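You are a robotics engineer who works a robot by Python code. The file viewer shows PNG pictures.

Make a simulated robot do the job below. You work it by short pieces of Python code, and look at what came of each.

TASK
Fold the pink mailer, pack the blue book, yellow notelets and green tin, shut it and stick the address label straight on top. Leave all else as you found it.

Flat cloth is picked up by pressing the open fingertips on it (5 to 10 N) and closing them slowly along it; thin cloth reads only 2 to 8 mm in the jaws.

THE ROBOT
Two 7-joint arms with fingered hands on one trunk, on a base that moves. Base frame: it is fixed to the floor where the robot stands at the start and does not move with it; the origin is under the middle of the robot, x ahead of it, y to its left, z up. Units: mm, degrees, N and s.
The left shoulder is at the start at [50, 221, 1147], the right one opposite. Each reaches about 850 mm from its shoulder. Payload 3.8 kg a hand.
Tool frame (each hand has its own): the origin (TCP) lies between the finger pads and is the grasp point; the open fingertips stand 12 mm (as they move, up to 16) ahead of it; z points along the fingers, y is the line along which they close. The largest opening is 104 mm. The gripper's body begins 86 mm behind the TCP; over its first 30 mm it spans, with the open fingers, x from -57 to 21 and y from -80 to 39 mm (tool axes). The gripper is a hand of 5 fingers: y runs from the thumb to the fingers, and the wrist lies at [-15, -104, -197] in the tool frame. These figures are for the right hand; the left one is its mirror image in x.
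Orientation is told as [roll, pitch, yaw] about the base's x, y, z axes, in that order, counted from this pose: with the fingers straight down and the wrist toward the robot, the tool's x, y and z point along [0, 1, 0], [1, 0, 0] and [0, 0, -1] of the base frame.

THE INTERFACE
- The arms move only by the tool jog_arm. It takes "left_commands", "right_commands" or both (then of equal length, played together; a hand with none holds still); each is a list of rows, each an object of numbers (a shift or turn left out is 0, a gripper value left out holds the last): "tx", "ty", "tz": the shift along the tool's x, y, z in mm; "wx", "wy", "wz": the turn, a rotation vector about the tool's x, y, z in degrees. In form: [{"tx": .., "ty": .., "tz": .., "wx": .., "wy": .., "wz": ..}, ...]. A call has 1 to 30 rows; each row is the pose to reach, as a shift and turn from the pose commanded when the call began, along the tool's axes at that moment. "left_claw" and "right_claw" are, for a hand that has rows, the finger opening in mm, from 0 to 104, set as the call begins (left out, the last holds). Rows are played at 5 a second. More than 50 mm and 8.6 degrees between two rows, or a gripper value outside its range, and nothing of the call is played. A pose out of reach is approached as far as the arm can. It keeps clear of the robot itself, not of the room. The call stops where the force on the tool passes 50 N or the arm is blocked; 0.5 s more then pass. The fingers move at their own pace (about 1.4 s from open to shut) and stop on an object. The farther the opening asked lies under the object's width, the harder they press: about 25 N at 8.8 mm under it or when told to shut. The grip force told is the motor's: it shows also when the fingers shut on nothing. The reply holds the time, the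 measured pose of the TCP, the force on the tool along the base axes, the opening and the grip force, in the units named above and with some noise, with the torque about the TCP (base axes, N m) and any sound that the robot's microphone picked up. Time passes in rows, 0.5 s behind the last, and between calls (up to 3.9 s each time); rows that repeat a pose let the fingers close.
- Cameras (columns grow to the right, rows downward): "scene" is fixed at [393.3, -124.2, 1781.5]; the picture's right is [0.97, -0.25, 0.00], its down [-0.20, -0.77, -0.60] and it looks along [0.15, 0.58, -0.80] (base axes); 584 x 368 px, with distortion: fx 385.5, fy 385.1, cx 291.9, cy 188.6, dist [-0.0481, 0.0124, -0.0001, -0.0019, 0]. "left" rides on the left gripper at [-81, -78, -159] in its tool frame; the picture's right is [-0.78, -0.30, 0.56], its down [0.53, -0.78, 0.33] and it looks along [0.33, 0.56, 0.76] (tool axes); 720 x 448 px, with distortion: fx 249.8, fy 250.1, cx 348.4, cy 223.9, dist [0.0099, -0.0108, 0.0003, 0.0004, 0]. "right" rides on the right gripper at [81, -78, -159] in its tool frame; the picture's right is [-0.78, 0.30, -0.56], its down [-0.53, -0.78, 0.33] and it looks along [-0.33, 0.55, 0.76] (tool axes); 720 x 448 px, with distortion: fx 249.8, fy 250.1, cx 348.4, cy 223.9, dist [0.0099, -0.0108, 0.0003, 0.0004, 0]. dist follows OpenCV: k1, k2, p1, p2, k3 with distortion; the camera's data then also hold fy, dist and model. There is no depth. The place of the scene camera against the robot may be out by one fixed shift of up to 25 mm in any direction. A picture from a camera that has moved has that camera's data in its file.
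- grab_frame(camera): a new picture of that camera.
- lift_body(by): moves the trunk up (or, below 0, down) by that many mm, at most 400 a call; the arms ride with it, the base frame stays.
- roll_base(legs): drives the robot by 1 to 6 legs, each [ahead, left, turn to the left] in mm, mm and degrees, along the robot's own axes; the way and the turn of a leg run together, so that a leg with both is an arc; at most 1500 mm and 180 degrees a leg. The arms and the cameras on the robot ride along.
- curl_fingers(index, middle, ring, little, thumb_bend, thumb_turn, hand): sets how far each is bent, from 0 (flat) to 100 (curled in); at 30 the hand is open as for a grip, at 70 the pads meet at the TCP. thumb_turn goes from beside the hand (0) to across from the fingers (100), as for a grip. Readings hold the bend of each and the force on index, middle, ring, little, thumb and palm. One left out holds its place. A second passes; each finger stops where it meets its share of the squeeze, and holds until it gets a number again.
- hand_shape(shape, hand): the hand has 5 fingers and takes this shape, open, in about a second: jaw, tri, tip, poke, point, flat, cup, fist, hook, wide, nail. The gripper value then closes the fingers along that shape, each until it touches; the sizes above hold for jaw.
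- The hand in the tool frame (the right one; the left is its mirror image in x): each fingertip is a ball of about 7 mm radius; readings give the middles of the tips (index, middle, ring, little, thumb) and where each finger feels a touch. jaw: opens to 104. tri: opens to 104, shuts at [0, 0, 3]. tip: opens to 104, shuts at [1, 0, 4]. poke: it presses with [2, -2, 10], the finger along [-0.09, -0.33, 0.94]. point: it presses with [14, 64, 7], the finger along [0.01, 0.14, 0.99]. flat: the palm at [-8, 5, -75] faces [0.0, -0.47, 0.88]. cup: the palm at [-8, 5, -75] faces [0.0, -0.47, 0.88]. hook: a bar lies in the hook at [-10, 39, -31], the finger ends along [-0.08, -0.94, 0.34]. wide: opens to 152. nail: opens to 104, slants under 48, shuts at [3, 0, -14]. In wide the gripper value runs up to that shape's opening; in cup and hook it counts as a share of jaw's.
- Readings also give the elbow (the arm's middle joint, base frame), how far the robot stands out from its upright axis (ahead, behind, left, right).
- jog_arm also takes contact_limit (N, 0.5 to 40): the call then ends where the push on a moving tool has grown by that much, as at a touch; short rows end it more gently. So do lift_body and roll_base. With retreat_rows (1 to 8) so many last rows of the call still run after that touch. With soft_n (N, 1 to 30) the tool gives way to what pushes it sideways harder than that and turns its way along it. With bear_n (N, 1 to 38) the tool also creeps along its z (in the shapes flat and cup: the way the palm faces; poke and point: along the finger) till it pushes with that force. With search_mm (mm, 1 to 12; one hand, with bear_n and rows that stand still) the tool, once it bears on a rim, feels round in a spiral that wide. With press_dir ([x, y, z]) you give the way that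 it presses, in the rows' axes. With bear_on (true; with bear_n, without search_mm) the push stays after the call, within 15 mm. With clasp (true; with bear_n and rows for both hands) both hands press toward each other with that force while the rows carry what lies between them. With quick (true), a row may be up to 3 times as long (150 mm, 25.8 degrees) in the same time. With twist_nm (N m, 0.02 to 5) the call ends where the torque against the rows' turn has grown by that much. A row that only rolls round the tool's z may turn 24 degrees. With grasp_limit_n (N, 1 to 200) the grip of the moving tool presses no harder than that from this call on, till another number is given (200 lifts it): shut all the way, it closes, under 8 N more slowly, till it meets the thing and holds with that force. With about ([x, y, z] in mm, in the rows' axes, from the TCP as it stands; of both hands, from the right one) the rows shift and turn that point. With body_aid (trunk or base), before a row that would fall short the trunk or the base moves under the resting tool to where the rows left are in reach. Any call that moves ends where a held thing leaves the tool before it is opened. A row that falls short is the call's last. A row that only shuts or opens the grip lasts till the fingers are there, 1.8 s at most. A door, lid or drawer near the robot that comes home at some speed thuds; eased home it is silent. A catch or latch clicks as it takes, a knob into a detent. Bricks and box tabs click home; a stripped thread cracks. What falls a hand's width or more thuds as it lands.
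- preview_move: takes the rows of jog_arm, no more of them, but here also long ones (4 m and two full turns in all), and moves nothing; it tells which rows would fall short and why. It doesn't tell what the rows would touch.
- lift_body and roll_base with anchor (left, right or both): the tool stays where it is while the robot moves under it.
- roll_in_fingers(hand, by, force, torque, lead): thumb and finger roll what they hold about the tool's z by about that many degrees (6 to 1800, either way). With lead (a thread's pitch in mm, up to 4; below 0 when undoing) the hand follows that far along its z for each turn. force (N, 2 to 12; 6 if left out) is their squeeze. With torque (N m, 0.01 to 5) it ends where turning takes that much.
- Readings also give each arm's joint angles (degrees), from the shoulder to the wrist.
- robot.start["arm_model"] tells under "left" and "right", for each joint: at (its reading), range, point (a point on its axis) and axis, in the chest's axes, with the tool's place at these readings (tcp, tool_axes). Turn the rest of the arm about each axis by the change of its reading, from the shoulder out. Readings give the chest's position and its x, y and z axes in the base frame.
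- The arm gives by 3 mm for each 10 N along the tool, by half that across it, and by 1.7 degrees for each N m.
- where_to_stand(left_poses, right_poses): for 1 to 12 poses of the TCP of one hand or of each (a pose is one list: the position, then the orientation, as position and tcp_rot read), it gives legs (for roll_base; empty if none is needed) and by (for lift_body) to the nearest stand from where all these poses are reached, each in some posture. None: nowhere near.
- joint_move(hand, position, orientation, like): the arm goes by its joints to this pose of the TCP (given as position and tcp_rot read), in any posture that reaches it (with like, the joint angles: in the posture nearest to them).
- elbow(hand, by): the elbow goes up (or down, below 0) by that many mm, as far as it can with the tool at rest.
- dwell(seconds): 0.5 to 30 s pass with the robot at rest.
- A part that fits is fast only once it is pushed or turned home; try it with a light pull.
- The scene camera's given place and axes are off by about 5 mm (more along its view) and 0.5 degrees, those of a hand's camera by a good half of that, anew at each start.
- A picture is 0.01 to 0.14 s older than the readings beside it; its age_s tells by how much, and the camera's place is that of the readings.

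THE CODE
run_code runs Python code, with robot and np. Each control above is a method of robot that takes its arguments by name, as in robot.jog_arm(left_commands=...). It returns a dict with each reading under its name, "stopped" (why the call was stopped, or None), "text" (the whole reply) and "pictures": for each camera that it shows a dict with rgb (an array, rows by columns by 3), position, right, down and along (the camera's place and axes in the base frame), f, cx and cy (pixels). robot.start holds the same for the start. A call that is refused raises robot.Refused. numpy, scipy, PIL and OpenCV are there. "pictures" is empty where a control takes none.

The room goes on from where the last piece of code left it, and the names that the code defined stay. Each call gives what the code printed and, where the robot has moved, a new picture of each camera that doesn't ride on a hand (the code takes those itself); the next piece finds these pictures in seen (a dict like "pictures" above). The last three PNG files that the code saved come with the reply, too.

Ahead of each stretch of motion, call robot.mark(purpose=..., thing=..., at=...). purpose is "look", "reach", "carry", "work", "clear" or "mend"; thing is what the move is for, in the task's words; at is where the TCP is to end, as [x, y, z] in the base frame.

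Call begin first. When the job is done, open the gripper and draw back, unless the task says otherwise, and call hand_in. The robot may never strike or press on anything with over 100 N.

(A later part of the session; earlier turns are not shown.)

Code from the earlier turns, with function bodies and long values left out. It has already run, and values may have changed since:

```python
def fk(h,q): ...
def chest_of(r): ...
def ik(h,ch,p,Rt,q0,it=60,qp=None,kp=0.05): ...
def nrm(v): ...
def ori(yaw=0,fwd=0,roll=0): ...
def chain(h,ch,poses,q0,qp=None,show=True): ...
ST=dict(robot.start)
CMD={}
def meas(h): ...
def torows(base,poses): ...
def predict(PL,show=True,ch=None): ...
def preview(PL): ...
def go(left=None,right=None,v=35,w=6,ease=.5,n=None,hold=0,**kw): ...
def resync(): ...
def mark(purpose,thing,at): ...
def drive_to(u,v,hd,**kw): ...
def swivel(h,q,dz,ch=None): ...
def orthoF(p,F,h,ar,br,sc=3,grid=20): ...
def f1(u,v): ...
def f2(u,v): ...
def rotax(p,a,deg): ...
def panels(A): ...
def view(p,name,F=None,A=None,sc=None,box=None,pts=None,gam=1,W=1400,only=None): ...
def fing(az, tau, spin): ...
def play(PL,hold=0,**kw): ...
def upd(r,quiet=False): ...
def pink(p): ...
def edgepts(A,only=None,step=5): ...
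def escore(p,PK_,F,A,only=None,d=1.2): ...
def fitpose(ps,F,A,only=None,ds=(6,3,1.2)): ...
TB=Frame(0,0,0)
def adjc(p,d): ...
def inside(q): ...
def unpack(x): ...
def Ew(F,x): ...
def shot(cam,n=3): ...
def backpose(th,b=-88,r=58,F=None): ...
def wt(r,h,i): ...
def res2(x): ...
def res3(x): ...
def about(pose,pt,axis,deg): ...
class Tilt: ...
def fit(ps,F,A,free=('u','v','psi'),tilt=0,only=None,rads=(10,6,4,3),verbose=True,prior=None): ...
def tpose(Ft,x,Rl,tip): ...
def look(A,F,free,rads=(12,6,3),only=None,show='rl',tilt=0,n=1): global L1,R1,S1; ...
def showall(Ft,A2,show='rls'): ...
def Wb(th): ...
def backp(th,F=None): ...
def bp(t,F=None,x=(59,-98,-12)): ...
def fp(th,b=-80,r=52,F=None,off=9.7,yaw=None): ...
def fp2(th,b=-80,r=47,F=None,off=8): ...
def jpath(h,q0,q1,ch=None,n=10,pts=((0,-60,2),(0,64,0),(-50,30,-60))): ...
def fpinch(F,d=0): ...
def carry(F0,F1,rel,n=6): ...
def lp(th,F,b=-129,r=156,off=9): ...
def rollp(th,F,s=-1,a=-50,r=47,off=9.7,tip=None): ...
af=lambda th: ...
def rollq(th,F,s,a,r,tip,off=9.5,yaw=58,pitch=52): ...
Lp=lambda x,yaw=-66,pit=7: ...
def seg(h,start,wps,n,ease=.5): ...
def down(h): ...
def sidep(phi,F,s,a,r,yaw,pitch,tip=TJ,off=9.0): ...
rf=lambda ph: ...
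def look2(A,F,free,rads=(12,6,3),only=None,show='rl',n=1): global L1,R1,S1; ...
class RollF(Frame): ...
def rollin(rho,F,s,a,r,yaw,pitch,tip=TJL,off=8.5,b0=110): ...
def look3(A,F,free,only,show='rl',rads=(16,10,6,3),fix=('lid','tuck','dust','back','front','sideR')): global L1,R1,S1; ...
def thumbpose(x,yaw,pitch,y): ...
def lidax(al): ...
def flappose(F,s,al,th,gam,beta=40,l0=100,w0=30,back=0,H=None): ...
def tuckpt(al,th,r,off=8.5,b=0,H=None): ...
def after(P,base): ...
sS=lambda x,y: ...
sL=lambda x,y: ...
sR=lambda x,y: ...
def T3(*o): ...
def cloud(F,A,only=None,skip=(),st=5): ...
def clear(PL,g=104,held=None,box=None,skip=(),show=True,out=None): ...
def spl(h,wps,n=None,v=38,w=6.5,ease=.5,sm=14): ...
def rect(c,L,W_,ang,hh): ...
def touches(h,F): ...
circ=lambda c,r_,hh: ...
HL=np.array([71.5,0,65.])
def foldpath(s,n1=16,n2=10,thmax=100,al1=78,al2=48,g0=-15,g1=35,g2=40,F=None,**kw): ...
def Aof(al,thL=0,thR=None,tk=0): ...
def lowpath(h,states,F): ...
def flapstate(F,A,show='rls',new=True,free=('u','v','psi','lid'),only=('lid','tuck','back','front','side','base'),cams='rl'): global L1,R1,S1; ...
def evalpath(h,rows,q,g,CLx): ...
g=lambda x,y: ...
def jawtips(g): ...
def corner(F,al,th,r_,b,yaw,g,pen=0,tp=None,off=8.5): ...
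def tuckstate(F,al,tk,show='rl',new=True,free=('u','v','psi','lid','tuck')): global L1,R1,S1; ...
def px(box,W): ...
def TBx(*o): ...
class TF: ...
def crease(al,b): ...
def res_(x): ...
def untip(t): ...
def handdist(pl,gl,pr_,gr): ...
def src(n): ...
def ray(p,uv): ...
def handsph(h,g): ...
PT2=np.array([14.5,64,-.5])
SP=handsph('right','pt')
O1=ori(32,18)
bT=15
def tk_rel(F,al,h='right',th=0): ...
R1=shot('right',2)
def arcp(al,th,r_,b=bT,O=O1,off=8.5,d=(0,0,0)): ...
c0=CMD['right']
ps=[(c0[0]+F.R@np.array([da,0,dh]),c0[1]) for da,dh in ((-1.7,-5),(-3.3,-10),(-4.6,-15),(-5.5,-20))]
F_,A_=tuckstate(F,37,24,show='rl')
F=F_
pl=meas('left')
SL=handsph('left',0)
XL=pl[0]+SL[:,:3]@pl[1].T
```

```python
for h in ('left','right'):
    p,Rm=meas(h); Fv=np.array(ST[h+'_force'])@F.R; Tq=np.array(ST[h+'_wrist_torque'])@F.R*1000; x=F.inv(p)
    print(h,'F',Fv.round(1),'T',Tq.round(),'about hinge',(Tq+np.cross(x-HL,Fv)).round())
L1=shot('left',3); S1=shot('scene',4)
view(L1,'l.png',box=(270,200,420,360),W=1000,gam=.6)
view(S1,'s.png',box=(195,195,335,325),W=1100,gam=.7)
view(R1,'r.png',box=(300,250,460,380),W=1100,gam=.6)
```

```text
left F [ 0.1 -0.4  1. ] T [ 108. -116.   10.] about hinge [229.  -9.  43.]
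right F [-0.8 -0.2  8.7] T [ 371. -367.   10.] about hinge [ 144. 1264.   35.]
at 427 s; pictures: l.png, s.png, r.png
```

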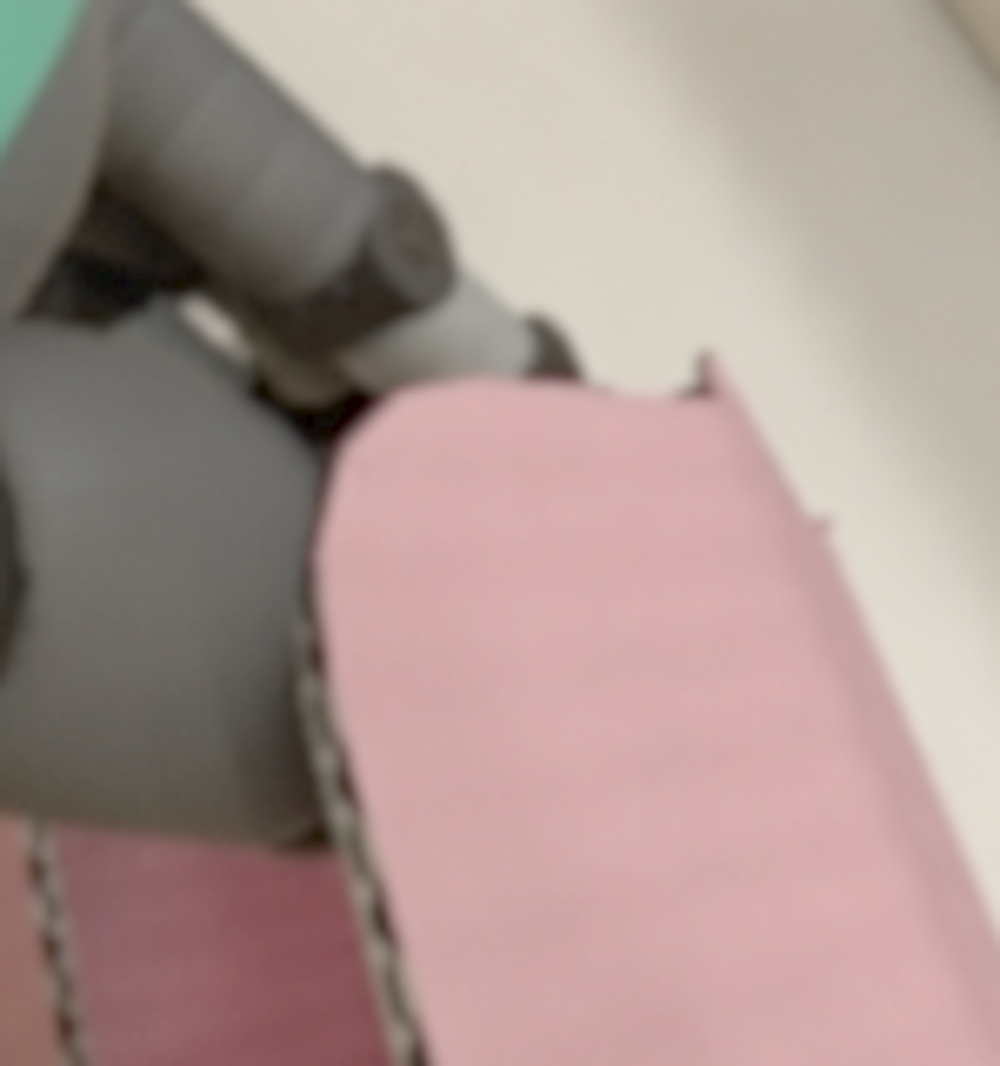

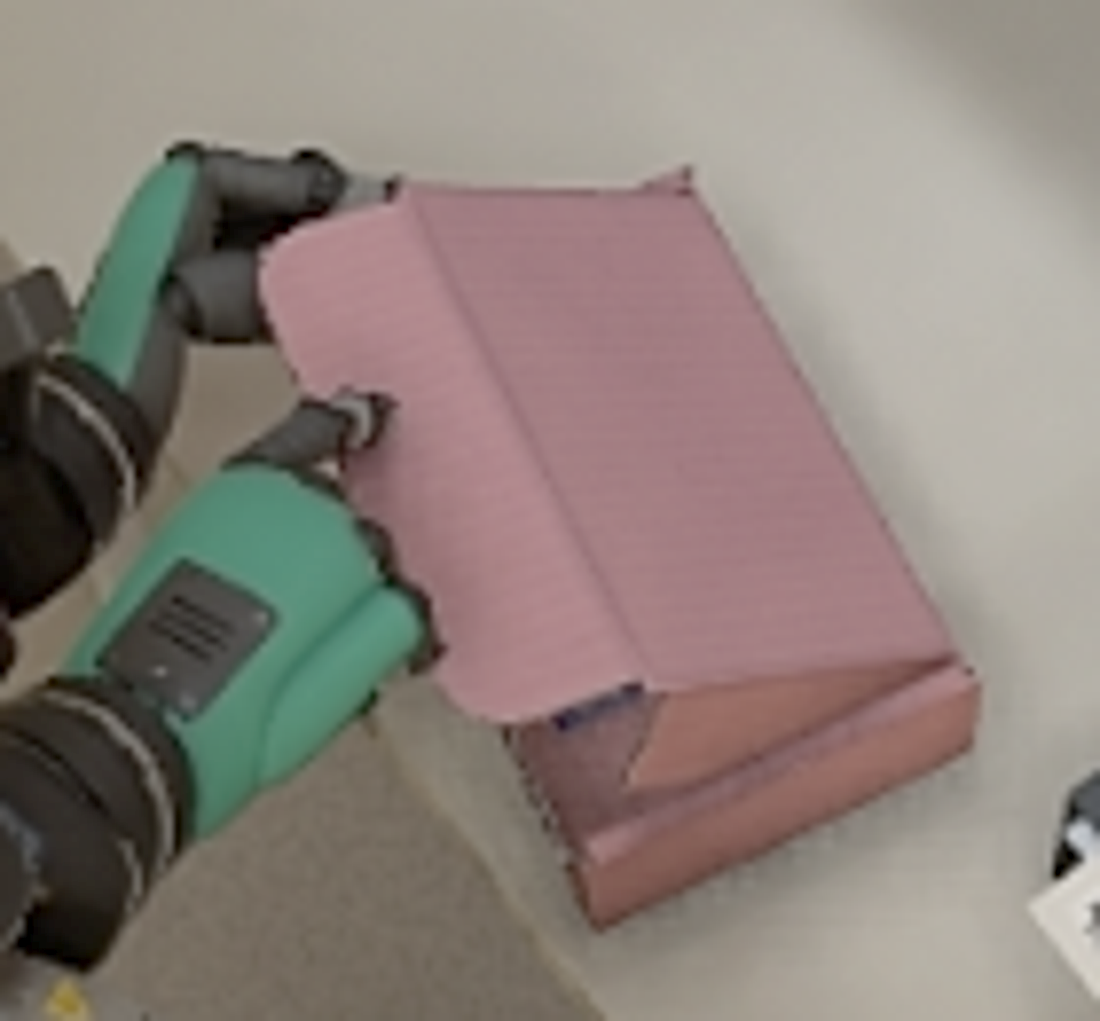

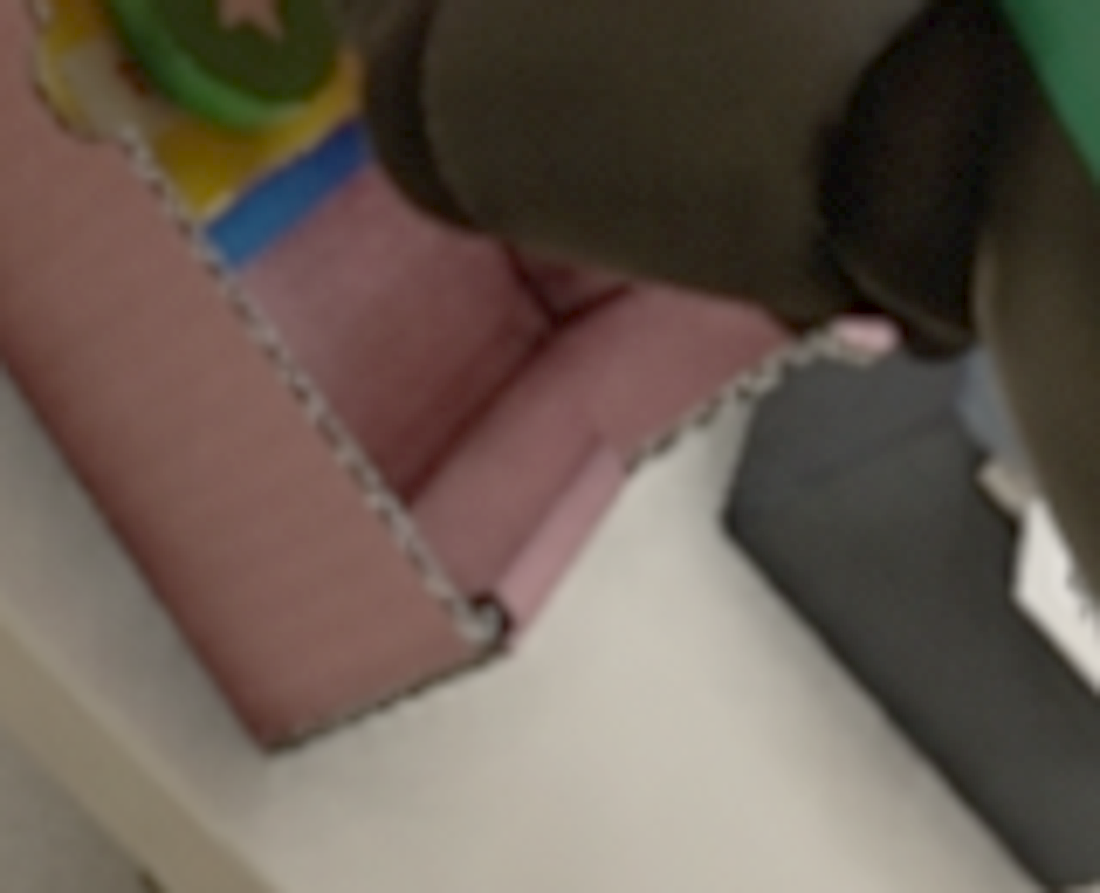

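```python
PTL2=np.array([-14.5,64,-.5]); SPL=handsph('left','pt'); ch=chest_of(ST)
def lidpt(al,l_,b,off=8.5):
    l,n=lidax(al); return HL+l_*l+off*n+np.array([0,b,0.])
stages=[(36,35),(30,85),(24,100),(17,100)]
CLd={s_:cloud(F,Aof(s_[0],86,tk=s_[1]),only=('lid','tuck','front','side','in')) for s_ in stages}
RP={(36,35):F.pose(tuckpt(36,35,44,b=15),O1,PT2),(30,85):F.pose(tuckpt(30,85,40,b=10),ori(28,30),PT2),(24,100):F.pose(tuckpt(24,100,34,b=10),ori(28,34),PT2),(17,100):F.pose(tuckpt(17,100,25,b=10),ori(28,34),PT2)}
qL=np.array(ST['left_joint angles'])
for l_,b in ((60,45),(60,65),(75,55)):
  for yaw in (-40,-55,-70,-85):
    for pit,roll in ((5,0),(12,0),(12,12),(12,-12),(20,0)):
        cm=1e9; hd=1e9
        for s_ in stages:
            ps=F.pose(lidpt(s_[0],l_,b),ori(yaw,pit,roll),PTL2); X=ps[0]+SPL[:,:3]@ps[1].T
            d=CLd[s_][0].query(X)[0]-SPL[:,3]-1.5; cm=min(cm,d[2:].min()); hd=min(hd,handdist(ps,'pt',RP[s_],'pt'))
        if cm<0: continue
        ps=F.pose(lidpt(36,l_,b),ori(yaw,pit,roll),PTL2)
        res=chain('left',ch,[('x',F.pose([-70,170,160],ori(-20,60),None) if False else (meas('left')[0]+F.R@np.array([-30,70,90.]),meas('left')[1])),('p',ps)],qL,show=False)
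        q,pp,me=res[-1]
        nrm_=-(F.R@lidax(36)[1])@ps[1]
        print(l_,b,yaw,pit,roll,'box %.0f hand %.0f'%(cm,hd),q.round().astype(int),'err %.0f'%me,TB.inv(pp[3]).round(),TB.inv(pp[5]).round(),'n',nrm_.round(2))
```

```text
60 45 -85 5 0 box 6 hand 81 [  91   -5 -113    2  -27   96   72] err 13 [-134. -286.  322.] [ 182. -200.  291.] n [-0.59 -0.12  0.8 ]
60 45 -85 12 0 box 1 hand 81 [ 90   8 -97  23 -36  90  76] err 24 [-148. -224.  325.] [ 174. -182.  270.] n [-0.59 -0.22  0.78]
60 45 -85 12 -12 box 3 hand 81 [  92    3 -107   16  -26   99   81] err 60 [-141. -248.  325.] [ 179. -194.  269.] n [-0.41 -0.22  0.89]
60 65 -55 12 -12 box 1 hand 90 [ 104   19 -133   47   -1   66   93] err 0 [-174. -163.  375.] [ 131. -143.  254.] n [-0.32 -0.5   0.81]
60 65 -70 5 0 box 7 hand 90 [ 106   15 -132   44   -9   68   83] err 0 [-164. -183.  388.] [ 150. -171.  288.] n [-0.55 -0.27  0.79]
60 65 -70 12 0 box 6 hand 90 [  96   19 -111   40  -23   72   84] err 0 [-172. -169.  345.] [ 147. -150.  264.] n [-0.55 -0.36  0.75]
60 65 -70 12 12 box 2 hand 90 [  96   32 -106   62  -32   55   84] err 0 [-210. -118.  351.] [ 106. -156.  266.] n [-0.7  -0.36  0.62]
60 65 -70 12 -12 box 8 hand 90 [  93    9 -116   22  -16   89   87] err 24 [-150. -216.  329.] [ 165. -154.  259.] n [-0.38 -0.36  0.85]
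60 65 -70 20 0 box 2 hand 90 [ 86  18 -90  32 -35  79  82] err 0 [-174. -177.  305.] [ 144. -130.  234.] n [-0.55 -0.47  0.69]
60 65 -85 5 0 box 15 hand 90 [  94    4 -112   16  -27   91   74] err 20 [-141. -243.  337.] [ 180. -182.  292.] n [-0.59 -0.12  0.8 ]
60 65 -85 12 0 box 11 hand 90 [ 89  -1 -98   3 -36  99  70] err 31 [-137. -268.  320.] [ 172. -165.  271.] n [-0.59 -0.22  0.78]
60 65 -85 12 12 box 7 hand 90 [ 87  15 -85  30 -46  82  71] err 0 [-164. -192.  316.] [ 160. -152.  266.] n [-0.74 -0.22  0.64]
60 65 -85 12 -12 box 14 hand 90 [  89   -3 -107    2  -26  106   78] err 69 [-136. -277.  316.] [ 175. -178.  271.] n [-0.41 -0.22  0.89]
60 65 -85 20 0 box 8 hand 90 [ 85  12 -82  24 -44  94  76] err 44 [-159. -206.  305.] [ 160. -149.  247.] n [-0.59 -0.32  0.74]
75 55 -85 5 0 box 8 hand 73 [  96    6 -112   23  -28   89   76] err 6 [-144. -229.  346.] [ 179. -186.  298.] n [-0.59 -0.12  0.8 ]
75 55 -85 12 0 box 5 hand 73 [ 91   8 -97  21 -37  92  75] err 15 [-148. -223.  328.] [ 173. -168.  277.] n [-0.59 -0.22  0.78]
75 55 -85 12 12 box 2 hand 73 [ 87  22 -85  44 -47  78  76] err 0 [-181. -161.  317.] [ 146. -159.  275.] n [-0.74 -0.22  0.64]
75 55 -85 12 -12 box 7 hand 73 [  92    5 -106   18  -27  100   81] err 53 [-143. -238.  330.] [ 177. -182.  276.] n [-0.41 -0.22  0.89]
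75 55 -85 20 0 box 2 hand 73 [ 86   7 -82  16 -44  97  73] err 25 [-149. -227.  311.] [ 165. -151.  251.] n [-0.59 -0.32  0.74]
at 427 s; pictures: none, as the robot has not moved
```

```python
for l_,b in ((45,80),(65,80),(65,86),(85,80)):
  for yaw in (-10,-25,-35,-45,-55):
    for pit,roll in ((0,0),(8,0),(15,0),(8,-12),(15,-15),(25,-15),(25,-25)):
        cm=1e9; hd=1e9
        for s_ in stages:
            ps=F.pose(lidpt(s_[0],l_,b),ori(yaw,pit,roll),PTL2); X=ps[0]+SPL[:,:3]@ps[1].T
            d=CLd[s_][0].query(X)[0]-SPL[:,3]-1.5; cm=min(cm,d[2:].min()); hd=min(hd,handdist(ps,'pt',RP[s_],'pt'))
        if cm<2.5: continue
        ps=F.pose(lidpt(36,l_,b),ori(yaw,pit,roll),PTL2)
        res=chain('left',ch,[('x',(meas('left')[0]+F.R@np.array([-30,70,90.]),meas('left')[1])),('p',ps)],qL,show=False)
        q,pp,me=res[-1]
        nrm_=-(F.R@lidax(36)[1])@ps[1]
        if me<3: print(l_,b,yaw,pit,roll,'box %.0f hand %.0f'%(cm,hd),q.round().astype(int),'err %.0f'%me,TB.inv(pp[3]).round(),TB.inv(pp[5]).round(),'n',nrm_.round(2))
```

```text
45 80 -35 8 -12 box 3 hand 102 [ 79  38 -77  71 114 -56 -42] err 0 [-242. -102.  291.] [  81. -157.  259.] n [-0.18 -0.59  0.79]
45 80 -45 0 0 box 5 hand 107 [ 82  34 -77  72 102 -62 -45] err 0 [-226. -112.  304.] [  95. -189.  295.] n [-0.42 -0.42  0.81]
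45 80 -45 8 0 box 3 hand 107 [ 119   23 -147   73    9   37   88] err 0 [-199. -146.  443.] [  81. -167.  270.] n [-0.42 -0.52  0.74]
45 80 -45 8 -12 box 6 hand 110 [ 112   18 -147   56   12   55   94] err 0 [-177. -166.  411.] [ 115. -146.  259.] n [-0.25 -0.52  0.81]
45 80 -45 15 -15 box 5 hand 110 [ 102   23 -132   51    4   60   95] err 0 [-185. -148.  368.] [ 114. -126.  231.] n [-0.23 -0.61  0.76]
45 80 -45 25 -15 box 3 hand 110 [  85   29 -100   47  -18   63   96] err 0 [-207. -132.  301.] [ 103. -110.  192.] n [-0.26 -0.72  0.65]
45 80 -55 0 0 box 10 hand 110 [ 86  29 -81  60 111 -67 -61] err 0 [-202. -133.  315.] [ 123. -179.  295.] n [-0.48 -0.34  0.81]
45 80 -55 8 0 box 6 hand 110 [ 114   19 -146   59   10   51   82] err 0 [-180. -164.  421.] [ 113. -156.  270.] n [-0.48 -0.45  0.75]
45 80 -55 15 0 box 4 hand 110 [ 102   29 -122   58  -10   52   87] err 0 [-200. -129.  368.] [ 105. -138.  245.] n [-0.48 -0.54  0.69]
45 80 -55 8 -12 box 10 hand 110 [ 103   11 -144   35    9   72   91] err 0 [-156. -197.  367.] [ 150. -141.  259.] n [-0.31 -0.45  0.84]
45 80 -55 15 -15 box 9 hand 110 [  89    7 -120   12   -7   86   92] err 0 [-152. -225.  304.] [ 152. -122.  231.] n [-0.29 -0.54  0.8 ]
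65 80 -35 8 -12 box 3 hand 95 [ 78  41 -76  77 112 -56 -40] err 0 [-257.  -90.  294.] [  65. -154.  271.] n [-0.18 -0.59  0.79]
65 80 -45 0 0 box 5 hand 95 [ 82  38 -75  77 100 -63 -42] err 0 [-239. -100.  304.] [  79. -185.  307.] n [-0.42 -0.42  0.81]
65 80 -45 8 0 box 3 hand 95 [ 122   27 -147   78    7   36   90] err 0 [-213. -134.  455.] [  65. -164.  281.] n [-0.42 -0.52  0.74]
65 80 -45 8 -12 box 6 hand 95 [ 116   22 -147   63   10   53   95] err 0 [-190. -152.  429.] [  99. -143.  271.] n [-0.25 -0.52  0.81]
65 80 -45 15 -15 box 5 hand 95 [ 106   27 -134   59    4   57   95] err 0 [-198. -132.  386.] [  98. -123.  243.] n [-0.23 -0.61  0.76]
65 80 -45 25 -15 box 3 hand 95 [  86   34 -100   56  -19   60   97] err 0 [-225. -111.  310.] [  87. -107.  204.] n [-0.26 -0.72  0.65]
65 80 -45 25 -25 box 6 hand 95 [ 84  23 -98  34 -17  78  99] err 0 [-190. -157.  293.] [116. -96. 189.] n [-0.14 -0.72  0.68]
65 80 -55 0 0 box 10 hand 95 [ 86  33 -80  66 110 -67 -58] err 0 [-217. -117.  318.] [ 107. -176.  307.] n [-0.48 -0.34  0.81]
65 80 -55 8 0 box 6 hand 95 [ 118   22 -147   66    9   49   83] err 0 [-193. -152.  438.] [  97. -152.  281.] n [-0.48 -0.45  0.75]
65 80 -55 15 0 box 4 hand 95 [ 105   32 -124   65  -11   51   88] err 0 [-214. -114.  382.] [  89. -134.  256.] n [-0.48 -0.54  0.69]
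65 80 -55 8 -12 box 10 hand 95 [ 109   15 -145   46    9   68   91] err 0 [-168. -177.  396.] [ 135. -138.  271.] n [-0.31 -0.45  0.84]
65 80 -55 15 -15 box 9 hand 95 [  96   19 -121   37   -8   75   94] err 0 [-173. -167.  343.] [ 137. -118.  243.] n [-0.29 -0.54  0.8 ]
65 80 -55 25 -15 box 8 hand 95 [ 83  19 -93  29 -25  81  92] err 0 [-180. -173.  294.] [ 129. -100.  204.] n [-0.31 -0.65  0.7 ]
65 86 -25 25 -25 box 3 hand 94 [  91   44 -111   74   -5   42  102] err 0 [-260.  -79.  331.] [  35. -115.  189.] n [-0.01 -0.82  0.57]
65 86 -35 0 0 box 4 hand 97 [ 77  41 -70  85  90 -60 -27] err 0 [-258.  -89.  292.] [  54. -193.  307.] n [-0.34 -0.48  0.81]
65 86 -35 8 -12 box 5 hand 99 [ 78  41 -75  75 113 -57 -41] err 0 [-257.  -90.  293.] [  67. -148.  271.] n [-0.18 -0.59  0.79]
65 86 -35 15 -15 box 5 hand 99 [ 116   28 -147   73   20   44   89] err 0 [-212. -125.  426.] [  62. -129.  243.] n [-0.16 -0.67  0.72]
65 86 -35 25 -15 box 4 hand 99 [  92   42 -109   71  -11   44   98] err 0 [-253.  -83.  333.] [  48. -115.  204.] n [-0.19 -0.78  0.6 ]
65 86 -35 25 -25 box 8 hand 99 [  87   36 -103   57  -12   59  103] err 0 [-231. -106.  310.] [ 75. -99. 189.] n [-0.08 -0.78  0.62]
65 86 -45 0 0 box 8 hand 99 [ 81  38 -74  76 101 -63 -44] err 0 [-240. -100.  304.] [  80. -179.  307.] n [-0.42 -0.42  0.81]
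65 86 -45 8 0 box 6 hand 99 [ 122   27 -147   77    7   37   89] err 0 [-214. -133.  454.] [  66. -158.  281.] n [-0.42 -0.52  0.74]
65 86 -45 15 0 box 4 hand 99 [ 117   32 -142   77   10   37   82] err 0 [-224. -113.  429.] [  55. -141.  256.] n [-0.42 -0.61  0.67]
65 86 -45 8 -12 box 10 hand 99 [ 115   22 -147   62   10   54   95] err 0 [-190. -151.  426.] [ 100. -137.  271.] n [-0.25 -0.52  0.81]
65 86 -45 15 -15 box 10 hand 99 [ 106   27 -133   57    3   58   95] err 0 [-198. -132.  384.] [  99. -117.  243.] n [-0.23 -0.61  0.76]
65 86 -45 25 -15 box 9 hand 99 [ 86  34 -99  54 -19  62  97] err 0 [-224. -113.  309.] [  88. -101.  204.] n [-0.26 -0.72  0.65]
65 86 -45 25 -25 box 12 hand 99 [ 83  22 -98  31 -17  80  99] err 0 [-187. -162.  292.] [118. -90. 189.] n [-0.14 -0.72  0.68]
65 86 -55 0 0 box 12 hand 99 [ 86  33 -80  65 110 -68 -59] err 0 [-217. -117.  318.] [ 108. -170.  307.] n [-0.48 -0.34  0.81]
65 86 -55 8 0 box 10 hand 99 [ 117   22 -147   65    9   50   82] err 0 [-192. -151.  436.] [  98. -146.  281.] n [-0.48 -0.45  0.75]
65 86 -55 15 0 box 9 hand 99 [ 104   33 -123   64  -11   52   88] err 0 [-215. -114.  380.] [  91. -128.  256.] n [-0.48 -0.54  0.69]
65 86 -55 8 -12 box 14 hand 99 [ 108   16 -145   44    8   69   91] err 0 [-167. -177.  392.] [ 136. -132.  271.] n [-0.31 -0.45  0.84]
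65 86 -55 15 -15 box 14 hand 99 [  95   19 -121   34   -8   77   94] err 0 [-172. -170.  339.] [ 138. -112.  243.] n [-0.29 -0.54  0.8 ]
65 86 -55 25 -15 box 13 hand 99 [ 83  18 -92  24 -25  84  91] err 0 [-175. -181.  293.] [130. -94. 204.] n [-0.31 -0.65  0.7 ]
85 80 -35 8 -12 box 3 hand 82 [ 77  45 -74  82 111 -57 -37] err 0 [-272.  -80.  295.] [  50. -151.  283.] n [-0.18 -0.59  0.79]
85 80 -45 0 0 box 5 hand 82 [ 81  41 -72  82  99 -64 -40] err 0 [-253.  -90.  304.] [  63. -182.  319.] n [-0.42 -0.42  0.81]
85 80 -45 8 0 box 3 hand 82 [ 84  46 -82  83 113 -53 -49] err 0 [-269.  -76.  316.] [  49. -160.  293.] n [-0.42 -0.52  0.74]
85 80 -45 8 -12 box 6 hand 82 [ 119   25 -147   70    8   51   95] err 0 [-204. -139.  443.] [  83. -139.  283.] n [-0.25 -0.52  0.81]
85 80 -45 15 -15 box 5 hand 82 [ 110   31 -136   65    4   55   95] err 0 [-212. -119.  402.] [  82. -120.  254.] n [-0.23 -0.61  0.76]
85 80 -45 25 -15 box 3 hand 82 [  88   39 -100   63  -20   59   99] err 0 [-242.  -95.  318.] [  71. -103.  216.] n [-0.26 -0.72  0.65]
85 80 -45 25 -25 box 6 hand 82 [ 85  30 -97  46 -19  74 102] err 0 [-211. -128.  302.] [101. -92. 201.] n [-0.14 -0.72  0.68]
85 80 -55 0 0 box 10 hand 82 [ 86  37 -78  72 109 -68 -55] err 0 [-231. -104.  319.] [  91. -173.  319.] n [-0.48 -0.34  0.81]
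85 80 -55 8 0 box 6 hand 82 [ 121   25 -147   72    7   48   83] err 0 [-207. -140.  452.] [  81. -149.  293.] n [-0.48 -0.45  0.75]
85 80 -55 15 0 box 4 hand 82 [ 108   36 -125   71  -12   49   89] err 0 [-229. -101.  394.] [  74. -131.  268.] n [-0.48 -0.54  0.69]
85 80 -55 8 -12 box 10 hand 82 [ 114   19 -147   55    9   65   90] err 0 [-180. -163.  419.] [ 119. -134.  283.] n [-0.31 -0.45  0.84]
85 80 -55 15 -15 box 9 hand 82 [ 100   25 -122   48   -9   71   95] err 0 [-189. -142.  361.] [ 121. -115.  254.] n [-0.29 -0.54  0.8 ]
85 80 -55 25 -15 box 8 hand 82 [ 84  28 -92  42 -26  77  95] err 0 [-202. -138.  301.] [113. -97. 216.] n [-0.31 -0.65  0.7 ]
at 427 s; pictures: none, as the robot has not moved
```

```python
stages=[(35,78),(31,92),(25,101),(17,100),(8,94)]
CLd={s_:cloud(F,Aof(s_[0],86,tk=s_[1]),only=('lid','tuck','front','side','in')) for s_ in stages}
RP={(35,78):F.pose(tuckpt(35,78,42,b=10),ori(26,38),PT2),(31,92):F.pose(tuckpt(31,92,40,b=10),ori(24,44),PT2),(25,101):F.pose(tuckpt(25,101,36,b=10),ori(22,48),PT2),(17,100):F.pose(tuckpt(17,100,25,b=10),ori(22,48),PT2),(8,94):F.pose([-130,-20,110],ori(22,48),PT2)}
for s_ in stages:
    ps=RP[s_]; X=ps[0]+SP[:,:3]@ps[1].T; d=CLd[s_][0].query(X)[0]-SP[:,3]-1.5; print(s_,'right box clr',d[2:].min().round(),d[2:].argmin()+2,'min h',(F.inv(X)[:,2]-SP[:,3]).min().round())
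chain('right',ch,[(str(s_),RP[s_]) for s_ in stages[:4]],ST['right_joint angles'])
pl=meas('left')
w1=(pl[0]+F.R@np.array([-42,14,-2.]),pl[1]); w2=(pl[0]+F.R@np.array([-62,60,12.]),pl[1])
for l_,b in ((112,65),(112,80),(100,80)):
  for yaw in (-10,-25,-40):
    for pit,roll in ((15,0),(25,0),(35,0),(25,-15),(35,-15)):
        cm=1e9; hd=1e9
        for s_ in stages:
            ps=F.pose(lidpt(s_[0],l_,b),ori(yaw,pit,roll),PTL2); X=ps[0]+SPL[:,:3]@ps[1].T
            d=CLd[s_][0].query(X)[0]-SPL[:,3]-1.5; cm=min(cm,d[1:].min()); hd=min(hd,handdist(ps,'pt',RP[s_],'pt'))
        if cm<0: continue
        ps=F.pose(lidpt(35,l_,b),ori(yaw,pit,roll),PTL2); pe=F.pose(lidpt(0,l_,b),ori(yaw,pit,roll),PTL2)
        res=chain('left',ch,[('1',w1),('2',w2),('u',(ps[0]+np.array([0,0,60.]),ps[1])),('p',ps),('e',pe)],qL,show=False)
        q,pp,me=res[-2]
        nrm_=-(F.R@lidax(36)[1])@ps[1]
        print(l_,b,yaw,pit,roll,'box %.0f hand %.0f'%(cm,hd),q.round().astype(int),'err %.0f'%max(x[2] for x in res),TB.inv(pp[3]).round(),'vmax',max(TB.inv(x[1][3])[1] for x in res).round(),'n',nrm_.round(2))
```

```text
(35, 78) right box clr 17.0 9 min h 87.0
(31, 92) right box clr 22.0 9 min h 63.0
(25, 101) right box clr 18.0 9 min h 43.0
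(17, 100) right box clr 19.0 9 min h 34.0
(8, 94) right box clr 81.0 9 min h 63.0
(35, 78)   [  55   26  -97  126  -31 -104   91] err 0/0 elb [ -68. -780.  178.] wr [-206. -481.  172.]
(31, 92)   [  54   24 -101  119  -39 -105   96] err 0/0 elb [ -75. -772.  169.] wr [-209. -474.  129.]
(25, 101)  [  53   22 -103  112  -44 -106   99] err 0/0 elb [ -81. -763.  161.] wr [-210. -466.   96.]
(17, 100)  [  52   21 -103  111  -44 -105  100] err 0/0 elb [ -84. -761.  159.] wr [-211. -466.   88.]
112 65 -10 15 0 box 5 hand 49 [ 61  59 -64 121  50 -45  26] err 0 [-352.  -53.  272.] vmax -49.0 n [-0.1  -0.77  0.63]
112 65 -10 25 0 box 2 hand 46 [ 59  63 -69 122  35 -30  38] err 0 [-373.  -47.  275.] vmax -41.0 n [-0.1  -0.87  0.49]
112 65 -25 15 0 box 4 hand 57 [ 78  60 -81 111  84 -34  -7] err 0 [-339.  -45.  314.] vmax -42.0 n [-0.25 -0.72  0.64]
112 65 -40 15 0 box 2 hand 57 [ 127   42 -144   97    2   25   90] err 0 [-272.  -85.  457.] vmax -70.0 n [-0.38 -0.64  0.66]
112 80 -10 15 0 box 5 hand 63 [ 61  60 -64 119  53 -43  23] err 0 [-357.  -50.  277.] vmax -46.0 n [-0.1  -0.77  0.63]
112 80 -10 25 0 box 2 hand 61 [ 60  64 -70 121  38 -27  35] err 0 [-377.  -44.  282.] vmax -38.0 n [-0.1  -0.87  0.49]
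112 80 -10 25 -15 box 1 hand 66 [  94   64 -109  111  104   -7  -10] err 0 [-351.  -37.  348.] vmax -34.0 n [ 0.03 -0.87  0.5 ]
112 80 -25 15 0 box 4 hand 69 [ 79  61 -82 109  88 -34 -12] err 0 [-342.  -43.  317.] vmax -41.0 n [-0.25 -0.72  0.64]
112 80 -25 25 0 box 1 hand 69 [ 118   56 -136  109   29    6   60] err 0 [-320.  -49.  411.] vmax -40.0 n [-0.25 -0.82  0.51]
112 80 -40 15 0 box 2 hand 69 [ 126   42 -143   95    2   27   90] err 0 [-275.  -82.  454.] vmax -68.0 n [-0.38 -0.64  0.66]
112 80 -40 25 -15 box 1 hand 69 [ 78  50 -83  79 -36  52 112] err 0 [-292.  -67.  299.] vmax -60.0 n [-0.22 -0.75  0.62]
112 80 -40 35 -15 box 2 hand 69 [ 55  44 -53  75 -47  60 108] err 0 [-307.  -92.  225.] vmax -79.0 n [-0.26 -0.83  0.49]
100 80 -40 25 -15 box 1 hand 74 [ 78  47 -84  75 -35  53 110] err 0 [-282.  -73.  296.] vmax -65.0 n [-0.22 -0.75  0.62]
100 80 -40 35 -15 box 1 hand 74 [ 56  41 -54  72 -47  60 107] err 0 [-297.  -98.  224.] vmax -84.0 n [-0.26 -0.83  0.49]
at 427 s; pictures: none, as the robot has not moved
```

```python
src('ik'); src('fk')
print([ (j['range']) for j in robot.start['arm_model']['left']['joints']] if 'joints' in robot.start['arm_model']['left'] else robot.start['arm_model']['left'].keys())
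resW=chain('left',ch,[('1',w1),('2',w2)],qL)
qW=resW[-1][0]
for yaw,pit in ((-10,15),(-20,15),(-30,15),(-20,22)):
    ps=F.pose(lidpt(35,112,62)+[0,0,45],ori(yaw,pit),PTL2)
    for qp in ([20,10,-30,120,0,-100,40],[35,25,-40,115,20,-80,40],[0,0,-10,110,0,-100,30]):
        q,e,pp=ik('left',ch,ps[0],ps[1],np.array(qp,float),60)
        print(yaw,pit,q.round().astype(int),'err %.1f'%max(e),TB.inv(pp[3]).round(),TB.inv(pp[5]).round())
```

```text
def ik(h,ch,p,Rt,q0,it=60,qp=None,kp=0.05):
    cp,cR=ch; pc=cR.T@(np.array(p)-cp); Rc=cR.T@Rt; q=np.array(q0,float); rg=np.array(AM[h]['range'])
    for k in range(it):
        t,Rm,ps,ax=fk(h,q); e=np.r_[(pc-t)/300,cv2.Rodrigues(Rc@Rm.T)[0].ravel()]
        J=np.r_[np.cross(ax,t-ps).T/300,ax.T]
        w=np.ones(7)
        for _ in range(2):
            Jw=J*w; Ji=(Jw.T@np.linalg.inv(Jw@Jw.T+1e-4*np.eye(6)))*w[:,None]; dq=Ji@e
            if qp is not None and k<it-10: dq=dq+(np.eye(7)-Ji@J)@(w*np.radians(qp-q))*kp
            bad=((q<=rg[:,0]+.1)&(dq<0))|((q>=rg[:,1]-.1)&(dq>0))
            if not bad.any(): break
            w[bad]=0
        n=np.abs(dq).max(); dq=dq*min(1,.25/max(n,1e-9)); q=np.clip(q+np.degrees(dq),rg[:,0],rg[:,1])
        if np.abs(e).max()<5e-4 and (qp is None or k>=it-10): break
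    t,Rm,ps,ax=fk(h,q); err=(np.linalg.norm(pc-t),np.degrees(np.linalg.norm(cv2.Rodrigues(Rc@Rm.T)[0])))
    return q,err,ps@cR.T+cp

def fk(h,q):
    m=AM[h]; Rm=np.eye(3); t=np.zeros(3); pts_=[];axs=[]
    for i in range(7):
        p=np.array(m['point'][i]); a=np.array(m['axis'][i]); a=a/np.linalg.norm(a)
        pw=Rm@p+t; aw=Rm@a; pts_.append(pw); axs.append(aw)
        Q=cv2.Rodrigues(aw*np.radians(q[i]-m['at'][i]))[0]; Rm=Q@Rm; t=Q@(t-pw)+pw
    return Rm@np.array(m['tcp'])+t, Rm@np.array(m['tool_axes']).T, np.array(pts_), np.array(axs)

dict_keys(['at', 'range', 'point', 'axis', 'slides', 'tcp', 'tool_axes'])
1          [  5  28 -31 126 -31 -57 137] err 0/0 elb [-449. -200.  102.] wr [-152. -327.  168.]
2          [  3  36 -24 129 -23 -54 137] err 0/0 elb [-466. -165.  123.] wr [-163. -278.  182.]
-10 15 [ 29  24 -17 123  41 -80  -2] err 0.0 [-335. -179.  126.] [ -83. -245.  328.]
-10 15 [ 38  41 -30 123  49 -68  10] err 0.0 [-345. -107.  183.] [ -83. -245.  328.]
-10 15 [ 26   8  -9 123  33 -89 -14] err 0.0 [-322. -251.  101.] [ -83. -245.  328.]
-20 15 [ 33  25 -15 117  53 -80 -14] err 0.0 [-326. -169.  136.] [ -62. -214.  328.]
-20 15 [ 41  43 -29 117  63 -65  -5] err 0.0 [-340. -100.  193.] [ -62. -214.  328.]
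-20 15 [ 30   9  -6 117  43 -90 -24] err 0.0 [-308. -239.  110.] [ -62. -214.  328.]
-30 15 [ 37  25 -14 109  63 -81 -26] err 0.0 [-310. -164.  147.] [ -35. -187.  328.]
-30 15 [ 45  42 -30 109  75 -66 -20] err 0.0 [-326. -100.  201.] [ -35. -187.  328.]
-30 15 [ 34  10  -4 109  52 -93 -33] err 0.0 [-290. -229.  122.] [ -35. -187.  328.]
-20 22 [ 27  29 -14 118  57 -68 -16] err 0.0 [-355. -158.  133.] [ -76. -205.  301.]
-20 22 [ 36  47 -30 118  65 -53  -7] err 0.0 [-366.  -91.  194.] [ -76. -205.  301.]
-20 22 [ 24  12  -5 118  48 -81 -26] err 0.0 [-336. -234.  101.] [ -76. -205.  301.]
at 427 s; pictures: none, as the robot has not moved
```

```python
def fkpose(h,q,ch=None):
    ch=ch or chest_of(ST); t,Rm,ps,ax=fk(h,q); return (ch[1]@t+ch[0],ch[1]@Rm),ps@ch[1].T+ch[0]
CLnow=cloud(F,Aof(37,86,tk=30),st=3)
def chk(h,poses,g,other,go_,CL):
    S=handsph(h,g)
    for i,ps in enumerate(poses):
        X=ps[0]+S[:,:3]@ps[1].T; d,k=CL[0].query(X); d=d-S[:,3]-1.5; j=d.argmin()
        hd=handdist(ps,g,other,go_) if h=='left' else handdist(other,go_,ps,g)
        print(i,'tcp',F.inv(ps[0]).round(),'box %.0f'%d[j],j,CL[1][k[j]],'hand',hd,'min h %.0f'%(F.inv(X)[:,2]-S[:,3]).min(),'max v %.0f'%(TB.inv(X)[:,1]+S[:,3]).max())
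pl=meas('left'); D_=lambda *x:(pl[0]+F.R@np.array(x,float),pl[1])
Lw=[D_(0,1,0),D_(-1,5,0),D_(-10,9,-1),D_(-24,11,-2),D_(-40,15,-1),D_(-54,28,3),D_(-64,48,12),D_(-70,64,30),D_(-72,72,50)]
chk('left',Lw,34,meas('right'),'pt',CLnow)
out=predict({'left':Lw}); qW=out['left'][0][-1]
tg=F.pose(lidpt(35,112,62)+[-8,18,60],ori(-22,15),PTL2)
qT,e,pp=ik('left',ch,tg[0],tg[1],np.array([30,12,-8,117,45,-88,-22.]),60); print(qT.round(),e,TB.inv(pp[3]))
P_=[fkpose('left',qW+(qT-qW)*t) for t in np.linspace(0,1,11)]
chk('left',[p[0] for p in P_],'pt',meas('right'),'pt',CLnow); print([TB.inv(p[1][3])[1].round() for p in P_])
print('jog alternative:'); predict({'left':Lw+[p[0] for p in [fkpose('left',qW+(qT-qW)*t) for t in np.linspace(0,1,25)]]});
```

```text
0 tcp [-30. 102. 110.] box -0 21 tuck hand 32.0 min h 65 max v -242
1 tcp [-31. 106. 110.] box 1 21 tuck hand 36.0 min h 65 max v -238
2 tcp [-40. 110. 109.] box 3 18 dustL hand 43.0 min h 64 max v -232
3 tcp [-54. 112. 108.] box 6 18 dustL hand 42.0 min h 63 max v -228
4 tcp [-70. 116. 109.] box 17 18 dustL hand 41.0 min h 64 max v -220
5 tcp [-84. 129. 113.] box 27 19 tuck hand 46.0 min h 68 max v -205
6 tcp [-94. 149. 122.] box 37 18 tuck hand 56.0 min h 77 max v -183
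7 tcp [-100.  165.  140.] box 44 18 tuck hand 60.0 min h 95 max v -166
8 tcp [-102.  173.  160.] box 52 18 tuck hand 59.0 min h 115 max v -158
pred left 9 rows; err 0.0 q [  4  40 -20 134 -15 -58 134] elb [-466. -146.  136.] elb v -221.0 -146.0 wr v max -264.0 wr [-170. -264.  220.]
[ 33.  14.  -4. 115.  50. -91. -24.] (np.float64(1.2960435779699245e-06), np.float64(0.0)) [-303.90212864 -212.96477971  121.47462176]
0 tcp [-102.  173.  160.] box 79 19 tuck hand 59.0 min h 122 max v -149
1 tcp [-96. 181. 149.] box 78 19 tuck hand 64.0 min h 120 max v -145
2 tcp [-92. 185. 139.] box 76 19 tuck hand 72.0 min h 120 max v -142
3 tcp [-88. 184. 132.] box 71 19 tuck hand 81.0 min h 122 max v -139
4 tcp [-86. 180. 128.] box 64 19 tuck hand 92.0 min h 126 max v -140
5 tcp [-84. 172. 127.] box 56 19 tuck hand 100.0 min h 131 max v -146
6 tcp [-83. 162. 130.] box 46 19 tuck hand 94.0 min h 138 max v -156
7 tcp [-82. 151. 137.] box 38 19 tuck hand 89.0 min h 144 max v -163
8 tcp [-80. 140. 148.] box 30 18 tuck hand 91.0 min h 155 max v -156
9 tcp [-78. 128. 162.] box 29 18 tuck hand 83.0 min h 170 max v -150
10 tcp [-75. 117. 179.] box 40 18 tuck hand 72.0 min h 189 max v -144
[np.float64(-146.0), np.float64(-152.0), np.float64(-159.0), np.float64(-165.0), np.float64(-171.0), np.float64(-178.0), np.float64(-185.0), np.float64(-191.0), np.float64(-198.0), np.float64(-206.0), np.float64(-213.0)]
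jog alternative:
pred left 34 rows; err 0.0 q [ 54  56 -43 115  76 -55  -5] elb [-351.  -59.  257.] elb v -221.0 -59.0 wr v max -189.0 wr [ -61. -189.  343.]
at 427 s; pictures: none, as the robot has not moved
```

```python
Lw=[D_(0,1,0),D_(-1,5,0),D_(-10,9,-1),D_(-26,11,-2),D_(-44,17,0),D_(-58,34,6),D_(-66,52,18),D_(-68,60,28)]
mark('clear','left dust flap of the pink mailer',Lw[-1][0])
r=play({'left':Lw},left_claw=34)
F_,A_=tuckstate(F,36,30,show='rl'); tk_rel(F_,180-A_['back']-A_['lid'],th=A_['tuck'])
```

```text
left off 4.0 mm 0.1 deg, force 1.6
{'u': 105.1, 'v': -411.9, 'psi': -10.0, 'lid': 56.9, 'tuck': 28.4} n [212, 154, 296] med 1.07
alpha 34.5
t 429.2 base [64.3, -1.7, 41.4] chest [70.9, 6.4, 1151.1]
left tcp [-88.9 161.1 134.2] rpy [-70.4   4.7  82.8] F [-1.2 -0.5  0.9] gap 33.7 jaw ff [0.0, 0.1, 0.0, 0.0, 0.0, 0.0]
   idx [-80.3 184.9 136.6] thumb [-89.  136.3 134.8] q [  3  38 -24 131 -20 -56 136] elbT [-466. -158.  128.]
right tcp [-121.3  -30.6  133.7] rpy [ -0.3 -18.2  31.3] F [ 0.2 -0.1  0.3] gap 96.0 point ff [0.5, 0.0, 0.1, 0.0, 0.0, 0.0]
   idx [-77.5  11.6 152.6] thumb [-112.4   -3.7  169.2] q [  59   29  -77  136    3 -104   77] elbT [ -52. -789.  203.]
tcp [-121.3  -30.6  133.7]
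[-79.6  12.5 147.1] [ 1.9 -2.9  4.8] 0.5
tcp [-88.9 161.1 134.2]
tip r 37.0 off 6.1 b 11.6
at 429 s; pictures: scene, r.png, l.png
```

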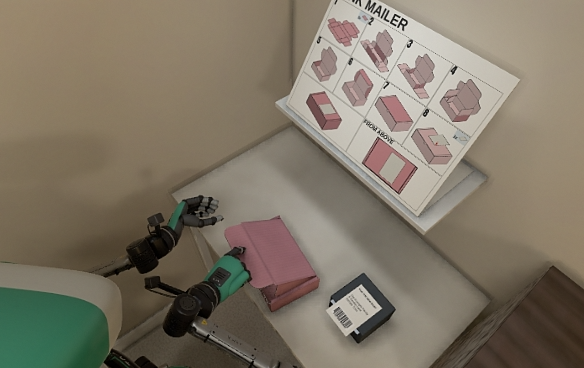

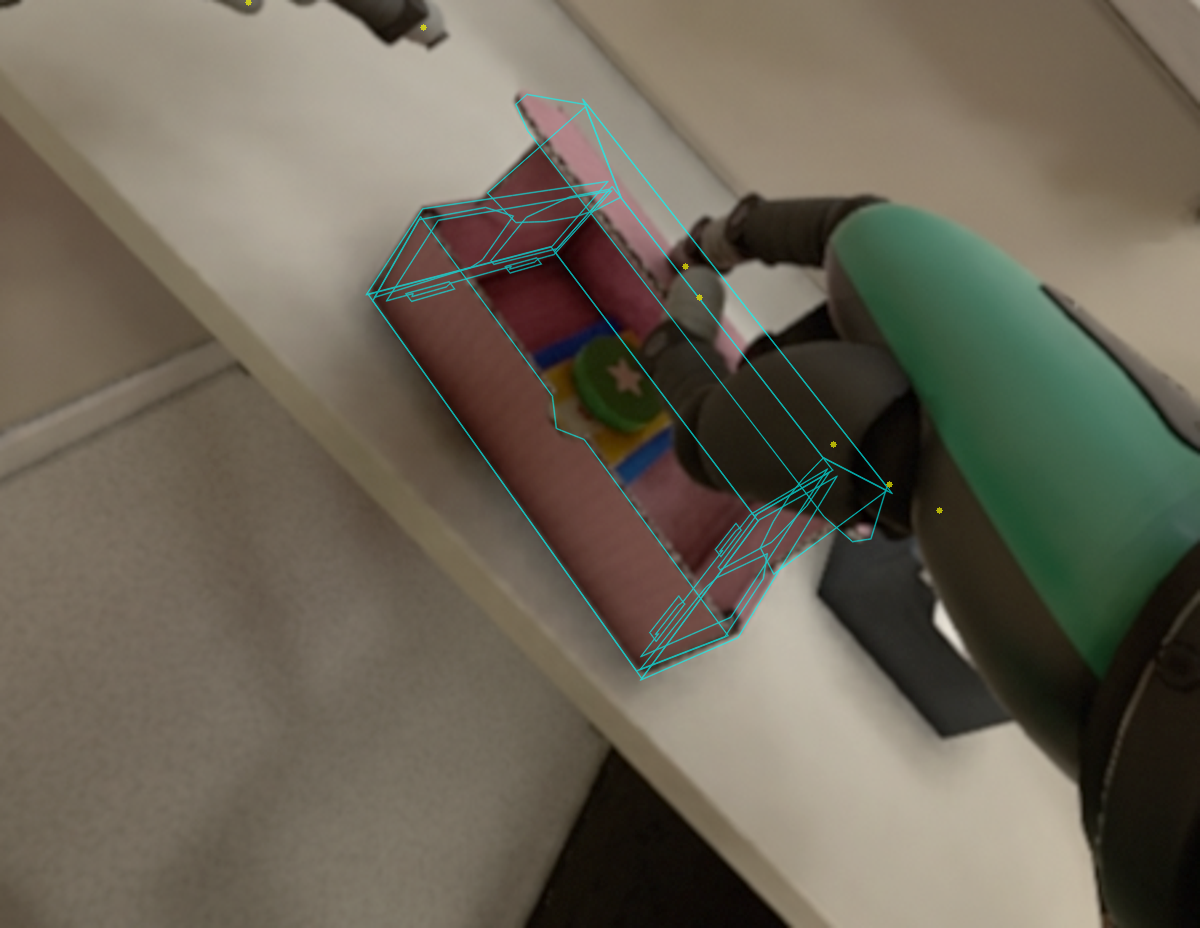

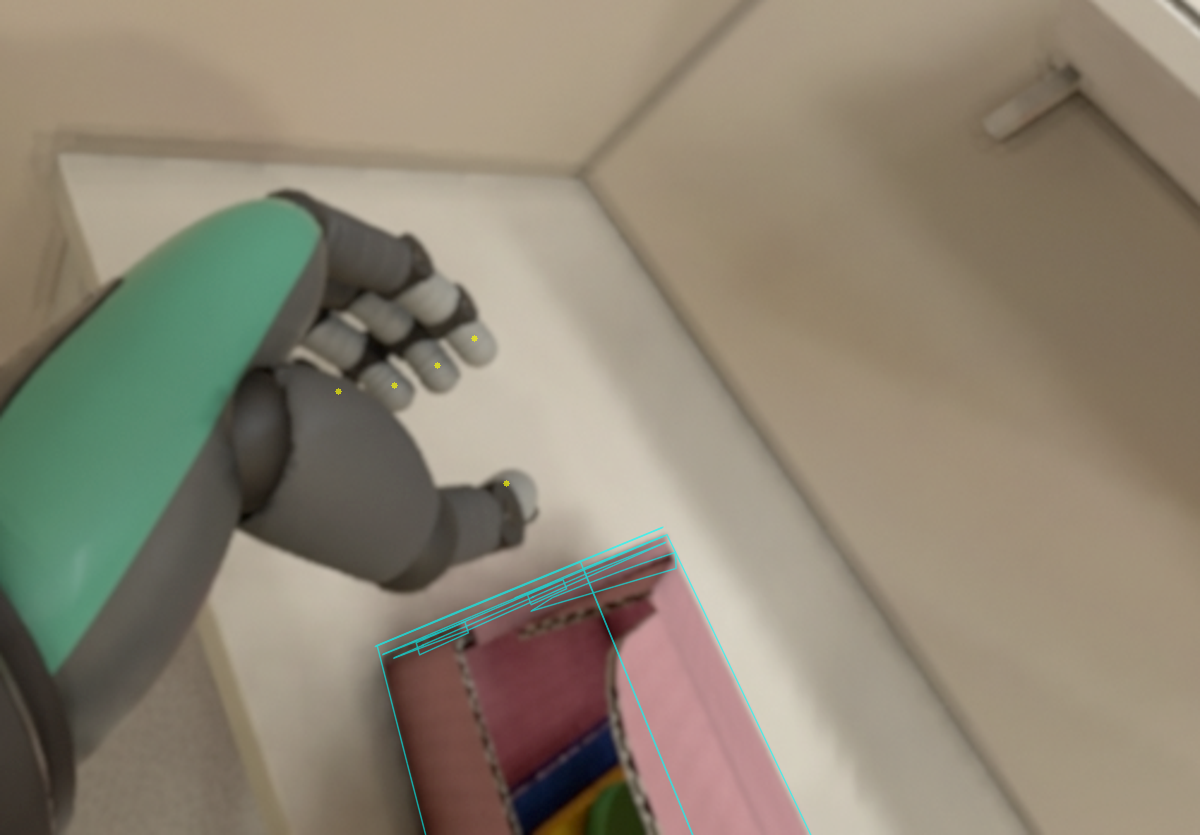

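```python
for al0,tk0 in ((32,20),(30,14),(28,8)):
    F2,A2,Ft=fit([R1,L1,S1],F_,Aof(al0,86,tk=tk0),('u','v','psi','lid','tuck'),rads=(5,4,3,2),only=('lid','tuck','back','front','side','base','dust'))
    print(180-A2['back']-A2['lid'])
F2,A2,Ft=fit([R1,L1,S1],F_,Aof(30,86,tk=14),('u','v','psi','lid','tuck'),rads=(5,4,3,2),only=('lid','tuck','back','front','side','base','dust'))
view(R1,'r.png',Ft,A2,box=(220,120,460,380),W=1100,gam=.7)
view(S1,'s.png',Ft,A2,box=(205,200,335,325),W=1100,gam=.8)
view(L1,'l.png',Ft,A2,box=(280,290,520,448),W=1100,gam=.8)
```

```text
{'u': 105.3, 'v': -411.5, 'psi': -10.0, 'lid': 60.0, 'tuck': 16.4} n [266, 146, 317] med 0.99
31.38207327328849
{'u': 105.4, 'v': -411.5, 'psi': -10.0, 'lid': 60.0, 'tuck': 16.2} n [270, 146, 317] med 0.99
31.35056964667885
{'u': 105.3, 'v': -411.5, 'psi': -10.0, 'lid': 60.0, 'tuck': 16.3} n [266, 145, 316] med 1.00
31.379895591806175
{'u': 105.4, 'v': -411.5, 'psi': -10.0, 'lid': 60.0, 'tuck': 16.2} n [270, 146, 317] med 0.99
at 429 s; pictures: r.png, s.png, l.png
```

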